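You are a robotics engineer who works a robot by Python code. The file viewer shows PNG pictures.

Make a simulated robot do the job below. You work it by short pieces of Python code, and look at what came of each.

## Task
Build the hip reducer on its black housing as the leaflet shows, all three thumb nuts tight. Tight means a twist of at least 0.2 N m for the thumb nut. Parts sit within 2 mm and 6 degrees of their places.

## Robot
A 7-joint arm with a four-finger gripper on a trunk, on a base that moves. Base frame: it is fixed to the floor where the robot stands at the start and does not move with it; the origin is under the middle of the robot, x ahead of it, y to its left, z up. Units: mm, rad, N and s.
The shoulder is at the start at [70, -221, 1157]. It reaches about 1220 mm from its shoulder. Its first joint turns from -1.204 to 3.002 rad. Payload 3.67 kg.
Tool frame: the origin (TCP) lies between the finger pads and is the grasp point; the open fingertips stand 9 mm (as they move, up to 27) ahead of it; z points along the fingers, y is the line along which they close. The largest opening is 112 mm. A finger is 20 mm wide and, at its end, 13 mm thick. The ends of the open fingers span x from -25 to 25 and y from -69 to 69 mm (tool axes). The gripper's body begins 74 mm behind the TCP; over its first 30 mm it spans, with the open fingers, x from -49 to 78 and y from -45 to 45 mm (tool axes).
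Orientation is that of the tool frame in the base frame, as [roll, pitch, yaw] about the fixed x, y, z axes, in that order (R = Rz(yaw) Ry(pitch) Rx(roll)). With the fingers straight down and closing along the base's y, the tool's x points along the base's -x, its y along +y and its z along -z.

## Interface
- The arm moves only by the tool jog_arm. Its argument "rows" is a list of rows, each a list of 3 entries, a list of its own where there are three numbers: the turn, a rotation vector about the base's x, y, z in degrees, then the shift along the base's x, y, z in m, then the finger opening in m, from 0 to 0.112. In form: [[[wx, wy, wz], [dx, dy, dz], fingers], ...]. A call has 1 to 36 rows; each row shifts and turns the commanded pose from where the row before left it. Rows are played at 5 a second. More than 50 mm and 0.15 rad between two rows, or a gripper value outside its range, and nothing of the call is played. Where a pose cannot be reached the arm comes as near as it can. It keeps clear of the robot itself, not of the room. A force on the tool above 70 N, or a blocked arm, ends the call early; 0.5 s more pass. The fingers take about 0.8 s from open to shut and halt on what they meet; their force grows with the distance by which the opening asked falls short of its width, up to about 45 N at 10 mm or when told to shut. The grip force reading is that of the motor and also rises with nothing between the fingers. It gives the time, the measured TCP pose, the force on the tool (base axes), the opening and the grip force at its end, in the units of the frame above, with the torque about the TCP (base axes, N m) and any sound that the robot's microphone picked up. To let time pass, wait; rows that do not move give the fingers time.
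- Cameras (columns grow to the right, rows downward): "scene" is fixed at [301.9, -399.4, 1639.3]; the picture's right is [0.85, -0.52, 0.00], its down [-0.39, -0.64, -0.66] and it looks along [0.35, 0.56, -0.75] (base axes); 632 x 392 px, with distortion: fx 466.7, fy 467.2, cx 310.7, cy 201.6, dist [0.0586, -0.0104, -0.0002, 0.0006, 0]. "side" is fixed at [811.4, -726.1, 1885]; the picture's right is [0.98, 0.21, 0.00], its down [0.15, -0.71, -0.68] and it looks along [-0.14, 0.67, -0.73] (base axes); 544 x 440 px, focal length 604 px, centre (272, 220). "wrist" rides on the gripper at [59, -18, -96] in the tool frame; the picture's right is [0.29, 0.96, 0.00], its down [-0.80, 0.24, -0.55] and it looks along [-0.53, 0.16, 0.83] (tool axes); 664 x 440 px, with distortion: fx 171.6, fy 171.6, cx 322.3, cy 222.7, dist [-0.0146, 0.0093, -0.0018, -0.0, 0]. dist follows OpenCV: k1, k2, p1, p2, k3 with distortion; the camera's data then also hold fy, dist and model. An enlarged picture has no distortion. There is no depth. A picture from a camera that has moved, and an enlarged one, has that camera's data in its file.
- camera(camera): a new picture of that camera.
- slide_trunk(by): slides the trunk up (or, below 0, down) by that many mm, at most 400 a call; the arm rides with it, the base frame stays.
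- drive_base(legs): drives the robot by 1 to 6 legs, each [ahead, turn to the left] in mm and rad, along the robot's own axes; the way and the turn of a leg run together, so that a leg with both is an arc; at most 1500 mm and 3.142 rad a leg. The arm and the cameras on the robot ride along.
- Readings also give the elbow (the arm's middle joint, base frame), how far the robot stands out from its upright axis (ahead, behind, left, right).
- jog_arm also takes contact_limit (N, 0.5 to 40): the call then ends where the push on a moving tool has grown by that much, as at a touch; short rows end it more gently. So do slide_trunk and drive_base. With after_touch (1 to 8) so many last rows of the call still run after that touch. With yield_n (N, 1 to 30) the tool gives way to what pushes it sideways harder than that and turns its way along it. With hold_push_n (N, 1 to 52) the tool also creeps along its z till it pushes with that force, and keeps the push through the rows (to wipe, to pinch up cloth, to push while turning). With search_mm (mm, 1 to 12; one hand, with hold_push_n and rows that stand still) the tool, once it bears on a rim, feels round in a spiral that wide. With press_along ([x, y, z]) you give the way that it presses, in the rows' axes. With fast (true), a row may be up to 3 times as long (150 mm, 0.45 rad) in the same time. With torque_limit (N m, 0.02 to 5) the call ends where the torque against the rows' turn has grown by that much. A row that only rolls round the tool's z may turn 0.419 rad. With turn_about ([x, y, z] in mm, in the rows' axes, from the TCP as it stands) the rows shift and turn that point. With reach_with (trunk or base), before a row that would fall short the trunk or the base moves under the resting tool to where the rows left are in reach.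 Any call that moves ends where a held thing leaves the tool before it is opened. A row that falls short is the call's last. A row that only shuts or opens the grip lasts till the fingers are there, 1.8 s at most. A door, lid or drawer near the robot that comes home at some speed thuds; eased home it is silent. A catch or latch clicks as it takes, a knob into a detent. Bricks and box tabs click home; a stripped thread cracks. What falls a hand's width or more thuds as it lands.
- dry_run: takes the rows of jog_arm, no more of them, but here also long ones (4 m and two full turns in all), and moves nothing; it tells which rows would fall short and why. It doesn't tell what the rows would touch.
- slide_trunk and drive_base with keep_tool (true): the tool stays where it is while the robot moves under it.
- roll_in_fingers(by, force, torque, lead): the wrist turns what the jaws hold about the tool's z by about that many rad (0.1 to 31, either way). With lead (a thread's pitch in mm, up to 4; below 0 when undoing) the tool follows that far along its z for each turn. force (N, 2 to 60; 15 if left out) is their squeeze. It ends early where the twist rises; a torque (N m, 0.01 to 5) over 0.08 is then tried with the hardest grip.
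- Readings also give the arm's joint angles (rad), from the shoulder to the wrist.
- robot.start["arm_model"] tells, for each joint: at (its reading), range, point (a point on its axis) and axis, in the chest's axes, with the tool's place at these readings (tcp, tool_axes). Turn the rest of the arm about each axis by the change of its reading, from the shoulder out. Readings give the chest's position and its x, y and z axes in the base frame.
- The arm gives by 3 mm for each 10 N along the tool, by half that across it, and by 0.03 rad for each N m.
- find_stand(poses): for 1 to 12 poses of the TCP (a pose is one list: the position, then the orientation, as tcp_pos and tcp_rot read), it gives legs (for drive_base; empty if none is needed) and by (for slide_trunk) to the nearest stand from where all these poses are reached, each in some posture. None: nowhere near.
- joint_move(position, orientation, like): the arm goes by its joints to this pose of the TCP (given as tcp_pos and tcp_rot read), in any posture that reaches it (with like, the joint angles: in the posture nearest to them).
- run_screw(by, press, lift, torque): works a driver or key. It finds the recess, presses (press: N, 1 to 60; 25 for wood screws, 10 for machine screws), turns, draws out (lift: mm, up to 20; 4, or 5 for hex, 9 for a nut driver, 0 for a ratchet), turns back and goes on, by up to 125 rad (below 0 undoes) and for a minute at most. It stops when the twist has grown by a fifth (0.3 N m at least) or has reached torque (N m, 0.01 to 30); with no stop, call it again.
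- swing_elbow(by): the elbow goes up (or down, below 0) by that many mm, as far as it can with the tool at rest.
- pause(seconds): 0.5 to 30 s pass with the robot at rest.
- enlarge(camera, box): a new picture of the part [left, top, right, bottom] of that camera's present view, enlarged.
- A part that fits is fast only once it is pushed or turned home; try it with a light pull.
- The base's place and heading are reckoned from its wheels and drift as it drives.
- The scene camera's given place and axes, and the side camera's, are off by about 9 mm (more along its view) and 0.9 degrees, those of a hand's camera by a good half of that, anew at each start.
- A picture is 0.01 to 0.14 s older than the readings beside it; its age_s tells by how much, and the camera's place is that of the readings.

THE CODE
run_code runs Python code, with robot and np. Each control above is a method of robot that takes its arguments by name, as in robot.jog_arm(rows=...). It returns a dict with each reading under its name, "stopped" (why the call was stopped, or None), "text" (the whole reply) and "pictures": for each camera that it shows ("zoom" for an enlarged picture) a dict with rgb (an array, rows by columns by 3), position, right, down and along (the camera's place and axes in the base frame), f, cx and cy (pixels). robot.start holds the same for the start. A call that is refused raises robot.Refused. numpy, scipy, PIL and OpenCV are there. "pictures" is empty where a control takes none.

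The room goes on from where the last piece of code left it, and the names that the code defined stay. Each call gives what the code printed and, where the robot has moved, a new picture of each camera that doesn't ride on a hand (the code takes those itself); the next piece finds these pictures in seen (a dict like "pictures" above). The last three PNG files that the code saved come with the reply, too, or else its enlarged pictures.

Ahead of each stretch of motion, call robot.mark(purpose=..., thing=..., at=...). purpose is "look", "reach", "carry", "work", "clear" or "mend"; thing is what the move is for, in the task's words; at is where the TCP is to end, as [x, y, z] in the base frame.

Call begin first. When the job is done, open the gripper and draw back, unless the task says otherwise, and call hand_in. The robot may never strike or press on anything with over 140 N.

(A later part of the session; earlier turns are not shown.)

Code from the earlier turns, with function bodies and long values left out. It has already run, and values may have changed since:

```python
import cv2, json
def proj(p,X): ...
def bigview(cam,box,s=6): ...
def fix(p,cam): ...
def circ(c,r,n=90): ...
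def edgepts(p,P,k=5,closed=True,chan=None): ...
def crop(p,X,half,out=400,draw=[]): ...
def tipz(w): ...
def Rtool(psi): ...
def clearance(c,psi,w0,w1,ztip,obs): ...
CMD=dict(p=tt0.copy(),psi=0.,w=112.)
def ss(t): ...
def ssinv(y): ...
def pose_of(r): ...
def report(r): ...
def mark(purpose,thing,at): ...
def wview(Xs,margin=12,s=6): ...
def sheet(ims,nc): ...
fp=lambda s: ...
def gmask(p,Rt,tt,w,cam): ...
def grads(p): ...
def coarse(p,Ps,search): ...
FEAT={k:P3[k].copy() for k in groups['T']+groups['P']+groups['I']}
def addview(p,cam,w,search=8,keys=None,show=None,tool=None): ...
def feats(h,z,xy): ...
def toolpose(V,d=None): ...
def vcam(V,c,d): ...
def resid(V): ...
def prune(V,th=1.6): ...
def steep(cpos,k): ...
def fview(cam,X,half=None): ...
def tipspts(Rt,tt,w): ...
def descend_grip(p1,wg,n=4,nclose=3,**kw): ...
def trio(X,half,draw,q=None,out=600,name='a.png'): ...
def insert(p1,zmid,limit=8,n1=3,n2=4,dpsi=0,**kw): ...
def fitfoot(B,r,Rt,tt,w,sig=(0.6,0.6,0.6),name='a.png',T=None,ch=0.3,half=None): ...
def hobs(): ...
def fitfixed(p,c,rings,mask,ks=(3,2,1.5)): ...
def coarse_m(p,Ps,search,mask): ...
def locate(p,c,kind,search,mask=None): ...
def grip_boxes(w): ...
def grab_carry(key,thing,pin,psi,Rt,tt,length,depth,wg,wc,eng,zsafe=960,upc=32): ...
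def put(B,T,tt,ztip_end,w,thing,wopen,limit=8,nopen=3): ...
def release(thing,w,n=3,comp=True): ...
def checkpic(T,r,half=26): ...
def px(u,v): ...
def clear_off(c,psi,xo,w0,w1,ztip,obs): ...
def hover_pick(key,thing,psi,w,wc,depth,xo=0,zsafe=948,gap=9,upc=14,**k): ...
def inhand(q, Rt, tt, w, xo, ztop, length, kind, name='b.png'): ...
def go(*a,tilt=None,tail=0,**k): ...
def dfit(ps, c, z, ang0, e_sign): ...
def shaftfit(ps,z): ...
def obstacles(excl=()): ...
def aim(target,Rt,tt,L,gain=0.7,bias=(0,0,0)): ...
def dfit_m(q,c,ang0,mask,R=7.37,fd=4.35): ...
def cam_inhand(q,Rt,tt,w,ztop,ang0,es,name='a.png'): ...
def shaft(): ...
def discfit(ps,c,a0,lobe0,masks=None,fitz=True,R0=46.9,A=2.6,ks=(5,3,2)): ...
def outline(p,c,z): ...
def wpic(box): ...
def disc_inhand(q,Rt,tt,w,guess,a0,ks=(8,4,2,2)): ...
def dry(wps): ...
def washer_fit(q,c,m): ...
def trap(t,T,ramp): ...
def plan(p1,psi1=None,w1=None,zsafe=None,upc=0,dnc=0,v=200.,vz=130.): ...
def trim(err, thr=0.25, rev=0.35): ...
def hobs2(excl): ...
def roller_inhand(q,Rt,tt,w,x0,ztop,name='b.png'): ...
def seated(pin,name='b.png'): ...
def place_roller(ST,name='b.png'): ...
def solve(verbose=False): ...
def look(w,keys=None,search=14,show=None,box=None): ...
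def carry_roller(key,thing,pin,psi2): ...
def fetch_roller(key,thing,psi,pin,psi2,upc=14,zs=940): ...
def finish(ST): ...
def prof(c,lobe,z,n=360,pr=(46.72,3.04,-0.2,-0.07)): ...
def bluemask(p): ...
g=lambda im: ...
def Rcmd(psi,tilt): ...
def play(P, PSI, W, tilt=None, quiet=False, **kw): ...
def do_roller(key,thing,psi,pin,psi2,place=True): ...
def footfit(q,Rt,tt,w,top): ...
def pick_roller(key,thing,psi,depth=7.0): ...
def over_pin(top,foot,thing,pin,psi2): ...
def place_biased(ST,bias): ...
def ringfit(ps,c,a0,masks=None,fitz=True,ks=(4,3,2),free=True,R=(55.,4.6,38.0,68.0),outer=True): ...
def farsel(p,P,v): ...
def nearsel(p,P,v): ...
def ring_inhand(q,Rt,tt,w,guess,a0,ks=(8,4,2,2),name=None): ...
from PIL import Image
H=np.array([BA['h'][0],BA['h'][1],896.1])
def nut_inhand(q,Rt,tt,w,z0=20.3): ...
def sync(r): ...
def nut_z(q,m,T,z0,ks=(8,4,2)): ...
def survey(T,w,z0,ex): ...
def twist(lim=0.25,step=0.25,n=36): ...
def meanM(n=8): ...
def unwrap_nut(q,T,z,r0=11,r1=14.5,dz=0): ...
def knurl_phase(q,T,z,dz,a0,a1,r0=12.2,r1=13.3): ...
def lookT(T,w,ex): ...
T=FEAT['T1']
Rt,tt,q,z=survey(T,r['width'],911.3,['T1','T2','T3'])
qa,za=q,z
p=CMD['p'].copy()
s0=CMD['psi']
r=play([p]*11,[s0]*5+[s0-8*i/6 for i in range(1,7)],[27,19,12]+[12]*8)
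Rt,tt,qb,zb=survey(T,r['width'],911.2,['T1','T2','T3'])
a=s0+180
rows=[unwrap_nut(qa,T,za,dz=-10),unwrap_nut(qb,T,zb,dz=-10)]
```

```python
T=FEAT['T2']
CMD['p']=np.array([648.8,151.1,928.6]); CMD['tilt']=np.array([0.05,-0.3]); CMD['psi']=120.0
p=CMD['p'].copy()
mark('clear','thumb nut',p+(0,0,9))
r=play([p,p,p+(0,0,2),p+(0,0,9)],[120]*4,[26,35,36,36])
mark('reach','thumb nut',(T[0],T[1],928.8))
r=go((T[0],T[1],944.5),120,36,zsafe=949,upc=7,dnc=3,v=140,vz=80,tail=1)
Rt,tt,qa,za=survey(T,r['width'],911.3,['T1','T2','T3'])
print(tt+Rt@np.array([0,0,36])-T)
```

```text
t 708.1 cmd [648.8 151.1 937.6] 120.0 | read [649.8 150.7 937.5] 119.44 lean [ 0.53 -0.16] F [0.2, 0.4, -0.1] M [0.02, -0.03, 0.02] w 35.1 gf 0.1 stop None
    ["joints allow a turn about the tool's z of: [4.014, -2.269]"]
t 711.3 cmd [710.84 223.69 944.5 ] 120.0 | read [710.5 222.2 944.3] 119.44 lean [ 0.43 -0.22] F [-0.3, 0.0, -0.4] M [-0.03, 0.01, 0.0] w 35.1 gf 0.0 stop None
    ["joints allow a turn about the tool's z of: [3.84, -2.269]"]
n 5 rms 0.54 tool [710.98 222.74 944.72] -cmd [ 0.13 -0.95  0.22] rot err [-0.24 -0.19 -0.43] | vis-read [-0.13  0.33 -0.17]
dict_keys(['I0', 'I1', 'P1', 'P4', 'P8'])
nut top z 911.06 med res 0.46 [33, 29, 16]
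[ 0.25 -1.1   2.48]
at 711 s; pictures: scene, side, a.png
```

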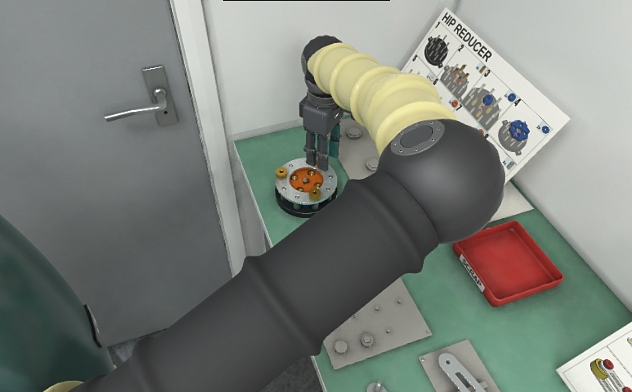

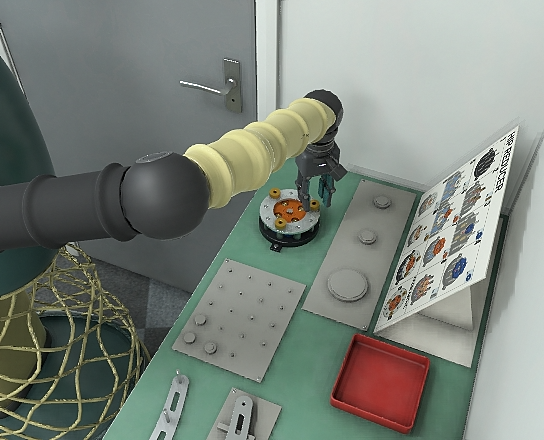

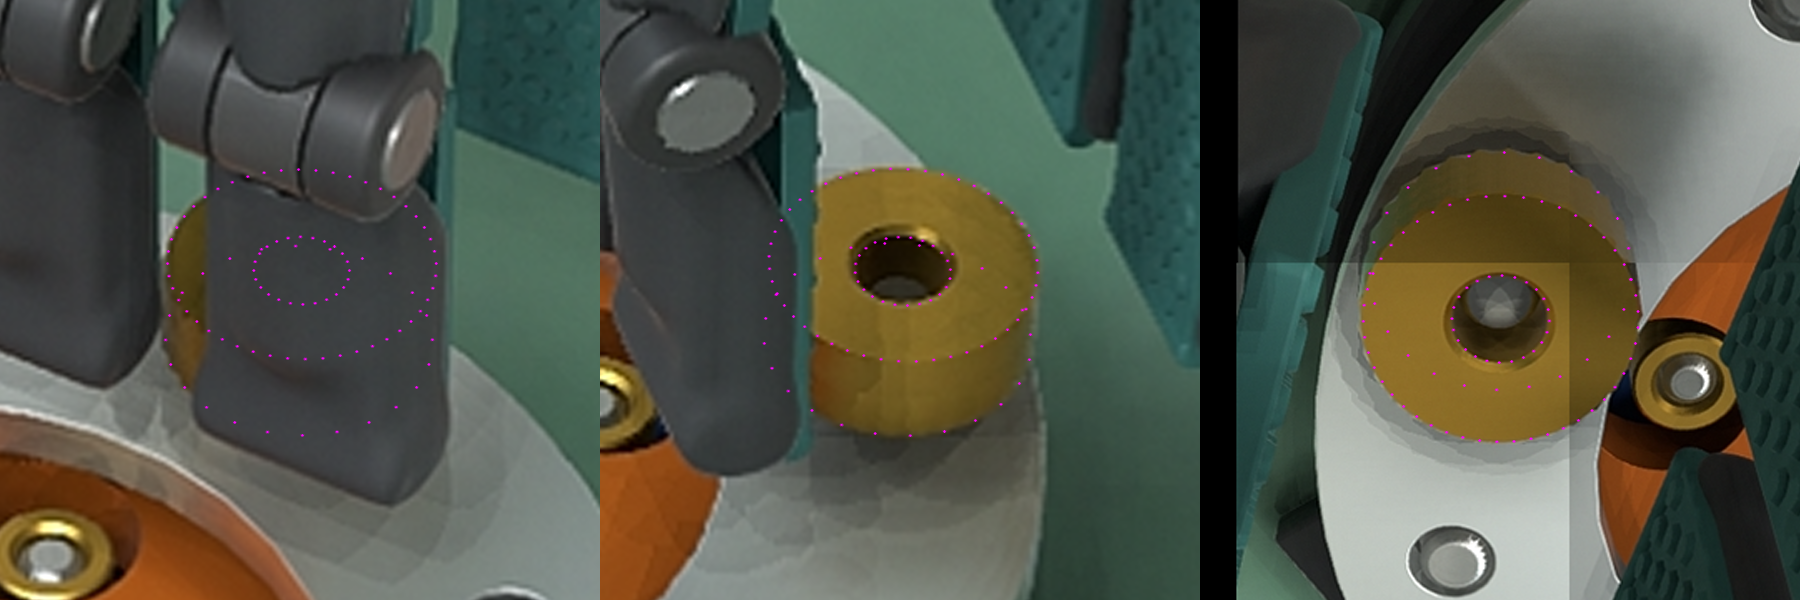

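```python
e=tt+Rt@np.array([0,0,22])-T; d=trim(e,rev=0.3)
p1=CMD['p']+(d[0],d[1],928.7-tt[2])
r=descend_grip(p1,12,n=4,nclose=3)
mark('work','thumb nut',p1)
s0=CMD['psi']
r=play([p1]*6,[s0]+[s0-6*i/5 for i in range(1,6)],[12]*6)
m6=meanM(6)
Rt,tt,qb,zb=survey(T,r['width'],911.2,['T1','T2','T3'])
a=s0+180
for nm,(dz,a0,a1) in dict(bottom=(-10,a-22,a+26),far=(0,a-225,a-150)).items():
    print(nm,knurl_phase(qa,T,za,dz,a0,a1),knurl_phase(qb,T,zb,dz,a0,a1))
rows=[unwrap_nut(qa,T,za,dz=-10),unwrap_nut(qb,T,zb,dz=-10)]
Image.fromarray(np.vstack([cv2.resize(g(x[:,1000:1440]),(1320,210)) for x in rows])).save('b.png')
```

```text
t 714.3 cmd [710.7  224.44 928.48] 120.0 | read [710.8 223.2 928.1] 119.78 lean [ 0.22 -0.2 ] F [-1.2, 0.8, -0.5] M [-0.09, 0.03, 0.06] w 24.2 gf 41.9 stop None
    ['mean force: [-0.84, 0.33, -0.07]', "joints allow a turn about the tool's z of: [3.84, -2.269]"]
t 715.8 cmd [710.7  224.44 928.48] 114.0 | read [710.7 223.6 928.2] 114.4 lean [ 0.06 -0.35] F [1.9, -2.1, -2.4] M [-0.05, 0.0, 0.55] w 23.7 gf 41.6 stop None
    ["joints allow a turn about the tool's z of: [3.665, -2.269]"]
Mz [0.36 0.17 0.27 0.14 0.09 0.05] mean [ 0.01 -0.19  0.18] F [ 1.8 -0.8 -2.8] psi 113.54 j7 -0.667
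n 5 rms 0.37 tool [710.87 223.53 928.37] -cmd [ 0.17 -0.91 -0.11] rot err [-0.35  0.06 -0.53] | vis-read [0.83 0.35 0.02]
dict_keys(['I0', 'I3', 'P1', 'P4', 'P8'])
nut top z 911.01 med res 0.27 [17, 29, 13]
bottom (np.float64(1.22), np.float64(3.54)) (np.float64(-2.89), np.float64(3.37))
far (np.float64(2.53), np.float64(0.46)) (np.float64(-1.69), np.float64(0.26))
at 719 s; pictures: scene, side, a.png, b.png
```

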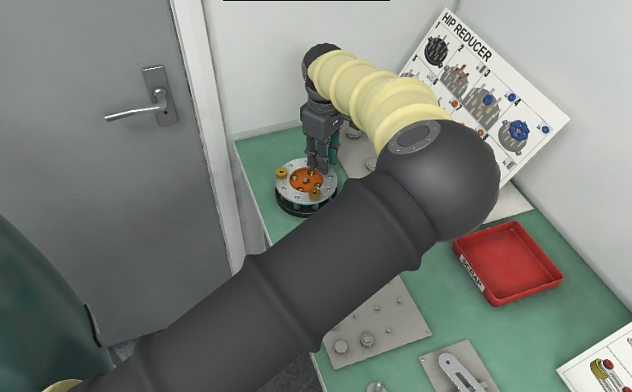

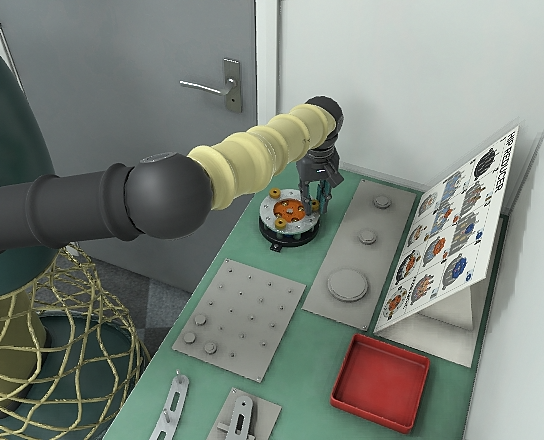

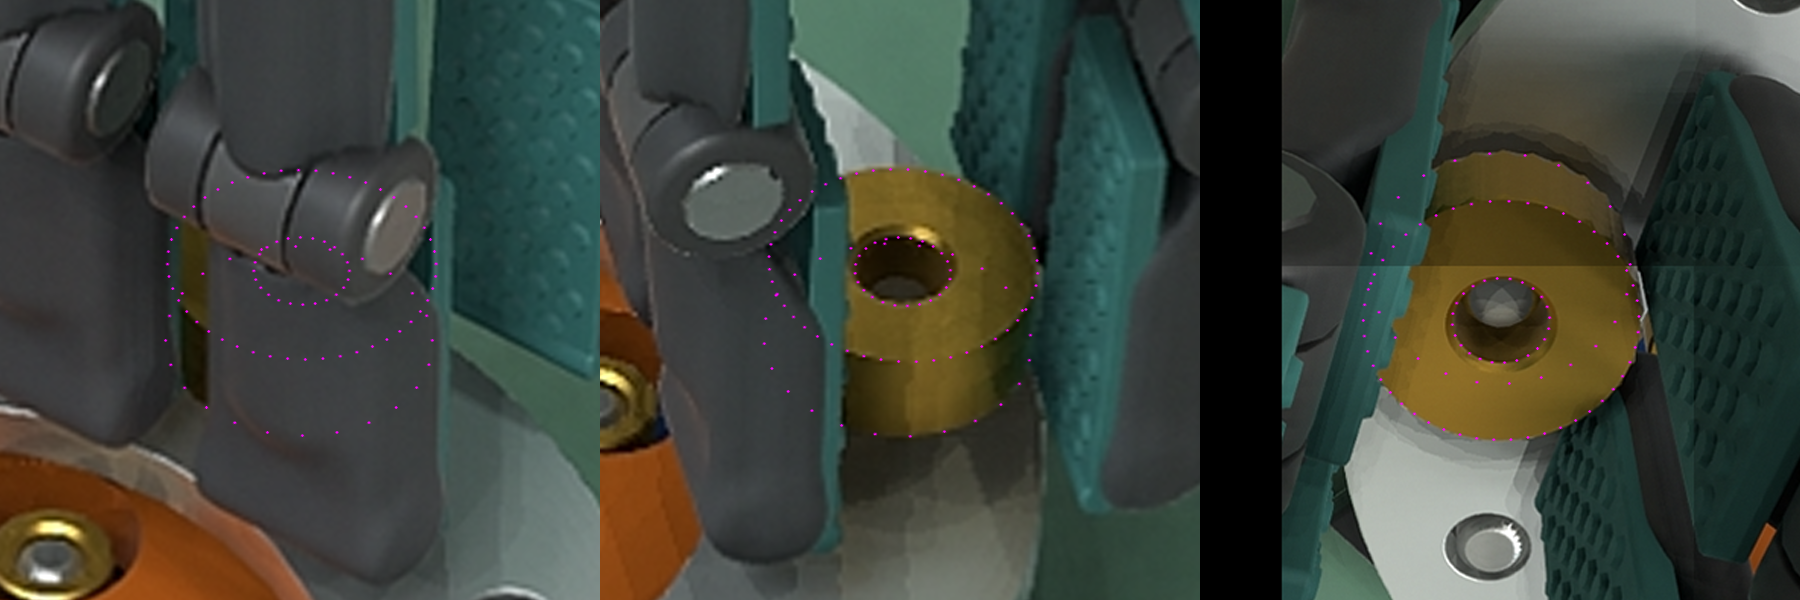

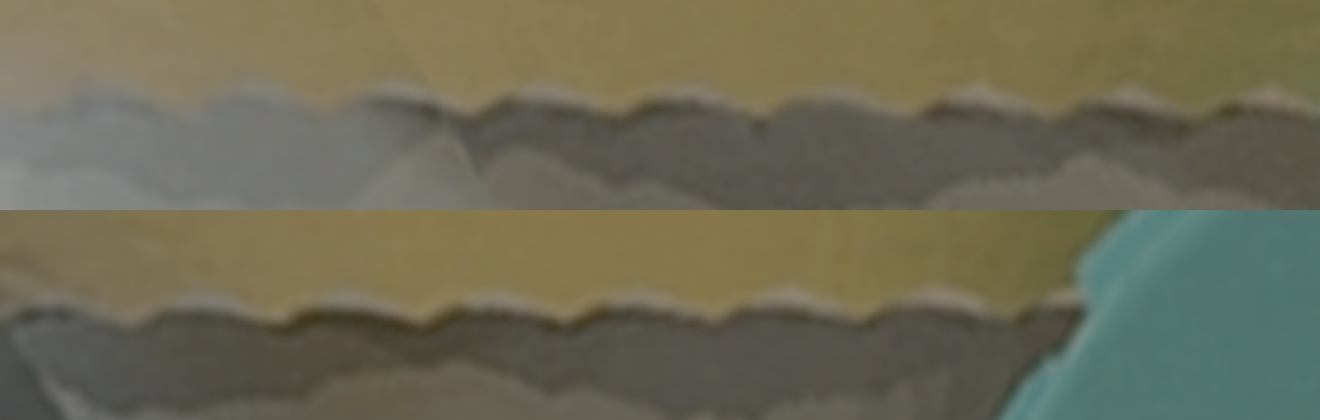

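```python
p=CMD['p'].copy(); s0=CMD['psi']; pe=np.array([625.,-20,1050])
mark('clear','thumb nut',pe)
CMD['w']=36
P,S,W=plan(pe,95,60,zsafe=1050,upc=35,dnc=0,v=200,vz=130)
CMD['w']=12
r=play(np.vstack([[p,p,p],P]),np.r_[[s0]*3,S],np.r_[[26,35,36],W])
ps=[fview(c,H) for c in ('scene','side')]
qw=fix(robot.camera(camera='wrist')['pictures']['wrist'],'wrist'); uv=proj(qw,H); print(uv)
qw=fix(bigview('wrist',[int(uv[0]-55),int(uv[1]-36),int(uv[0]+55),int(uv[1]+37)]),'wrist')
D=[circ((*FEAT[k][:2],911.15),12.5,24) for k in ('T1','T2','T3')]+[circ(H,68,60)]
Image.fromarray(np.hstack([crop(x,H-(0,0,10),88,800,D) for x in ps])).save('a.png')
Image.fromarray(g(crop(qw,H-(0,0,10),95,900,[]))).save('b.png')
z=robot.enlarge(camera='scene',box=[385,5,575,235])['pictures']['zoom']['rgb']
L=bigview('scene',[380,90,500,225]); Image.fromarray(L['rgb']).save('c.png')
```

```text
t 723.8 cmd [ 625.  -20. 1050.] 95.0 | read [ 624.8  -18.7 1047.6] 94.51 lean [ 0.05 -0.28] F [-0.3, 0.0, 0.3] M [0.01, -0.03, 0.01] w 59.9 gf 0.1 stop None
    ["joints allow a turn about the tool's z of: [4.363, -2.793]"]
[270.84 260.54]
at 724 s; pictures: scene, side, a.png, b.png, c.png
```

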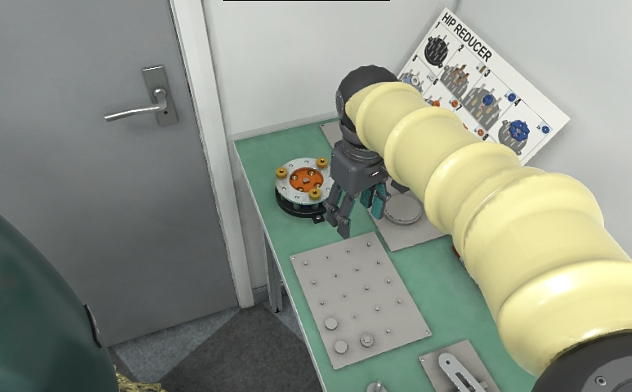

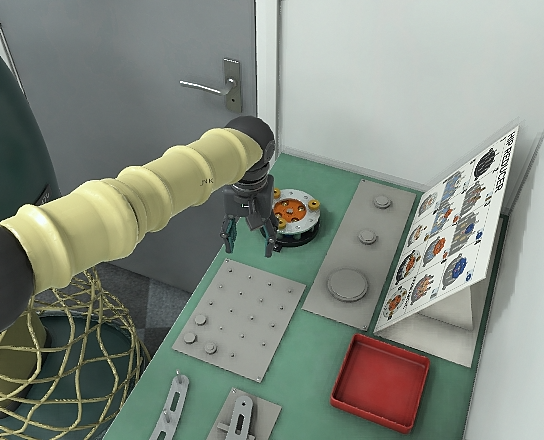

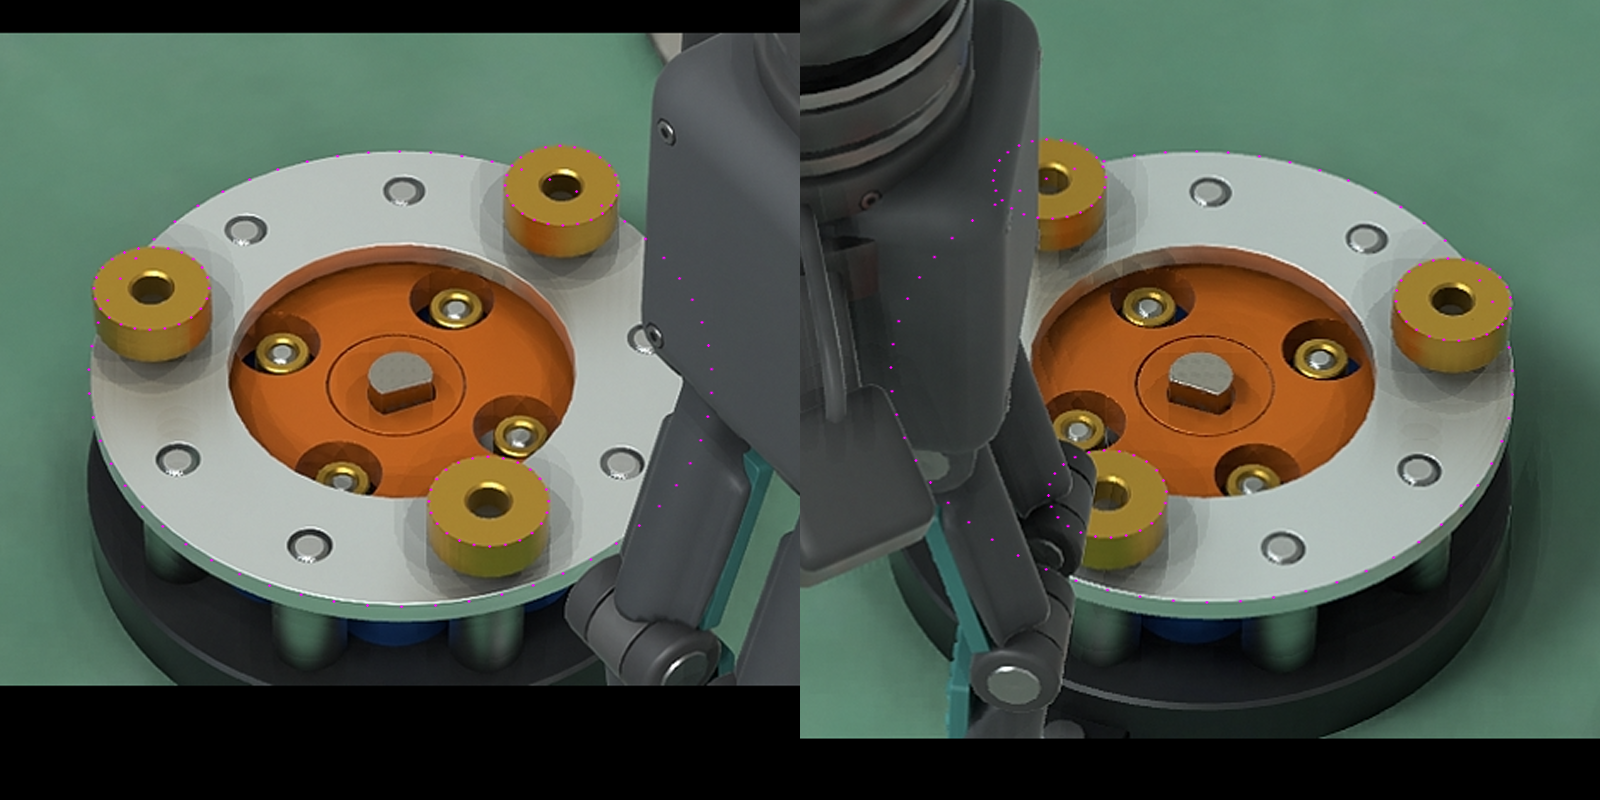

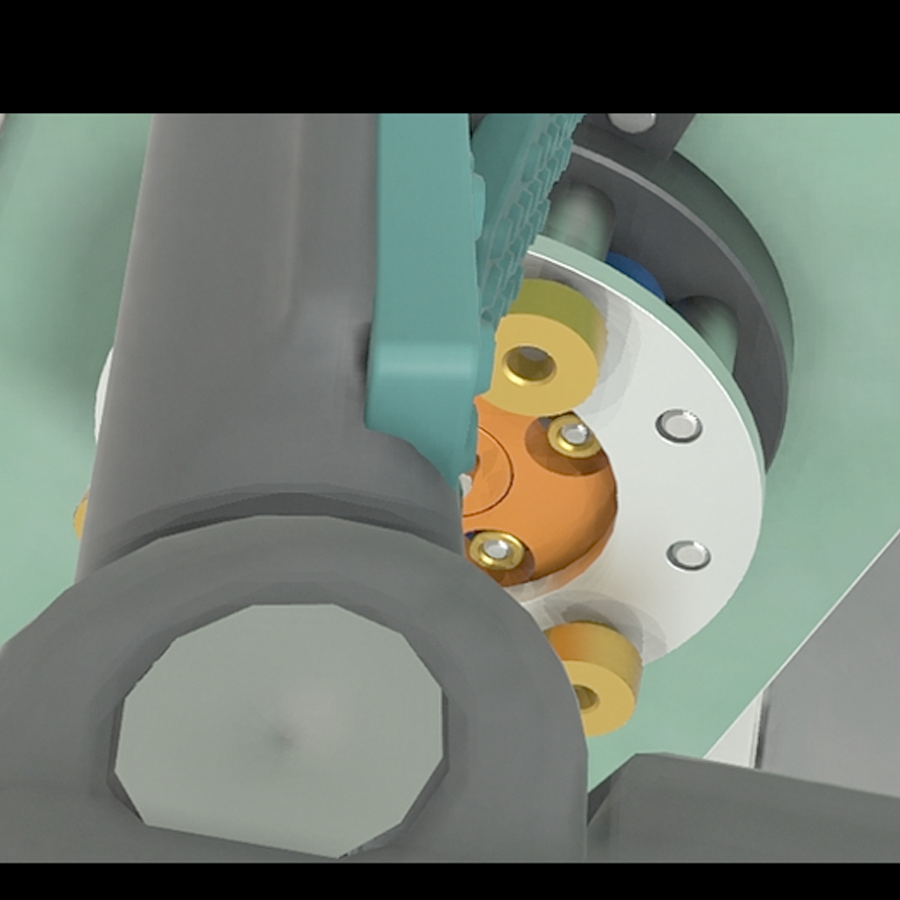

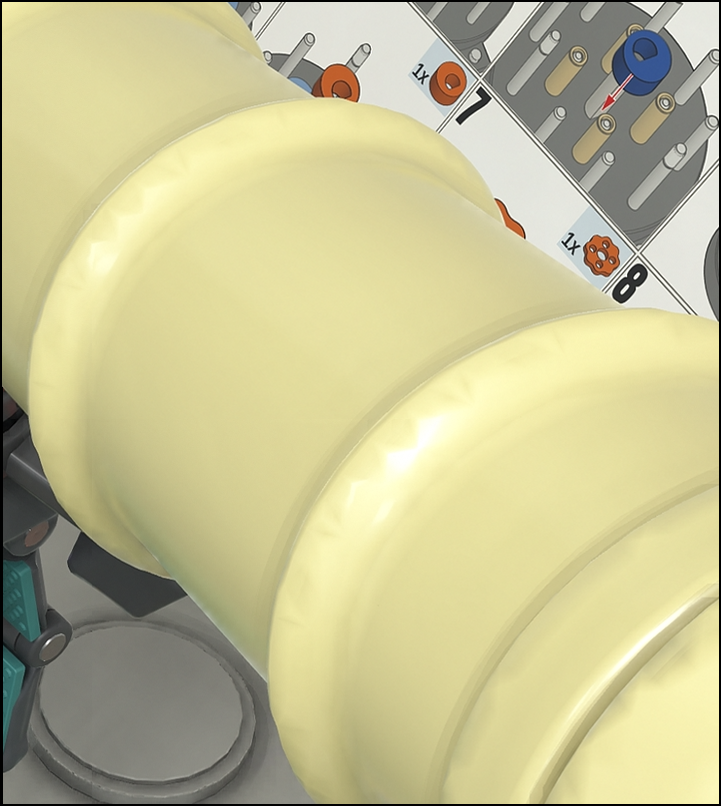

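```python
rows=[]
for c in ('scene','side'):
    a=robot.start['pictures'][c]['rgb']; b=robot.camera(camera=c)['pictures'][c]['rgb']
    im=np.hstack([a,b,np.clip(np.abs(a.astype(int)-b.astype(int))*3,0,255).astype(np.uint8)])
    rows.append(cv2.resize(im,(1800,int(im.shape[0]*1800/im.shape[1]))))
Image.fromarray(np.vstack(rows)).save('a.png')
```

```text
at 724 s; pictures: a.png
```

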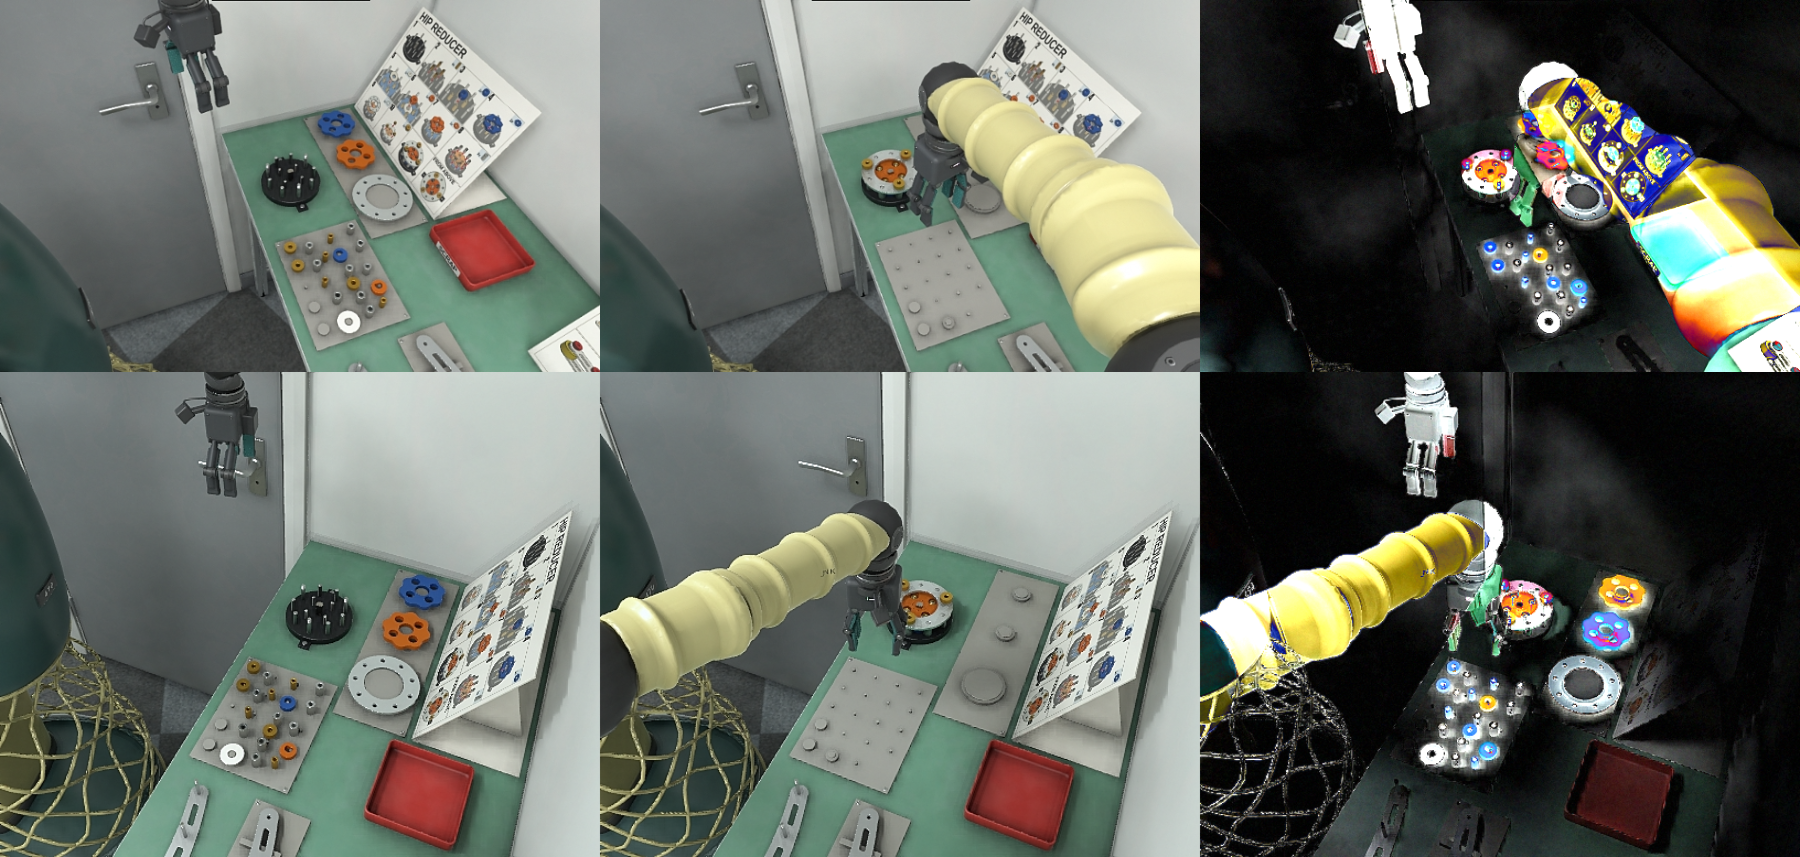

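Request:
hand_in()

```text
Handed in.
```

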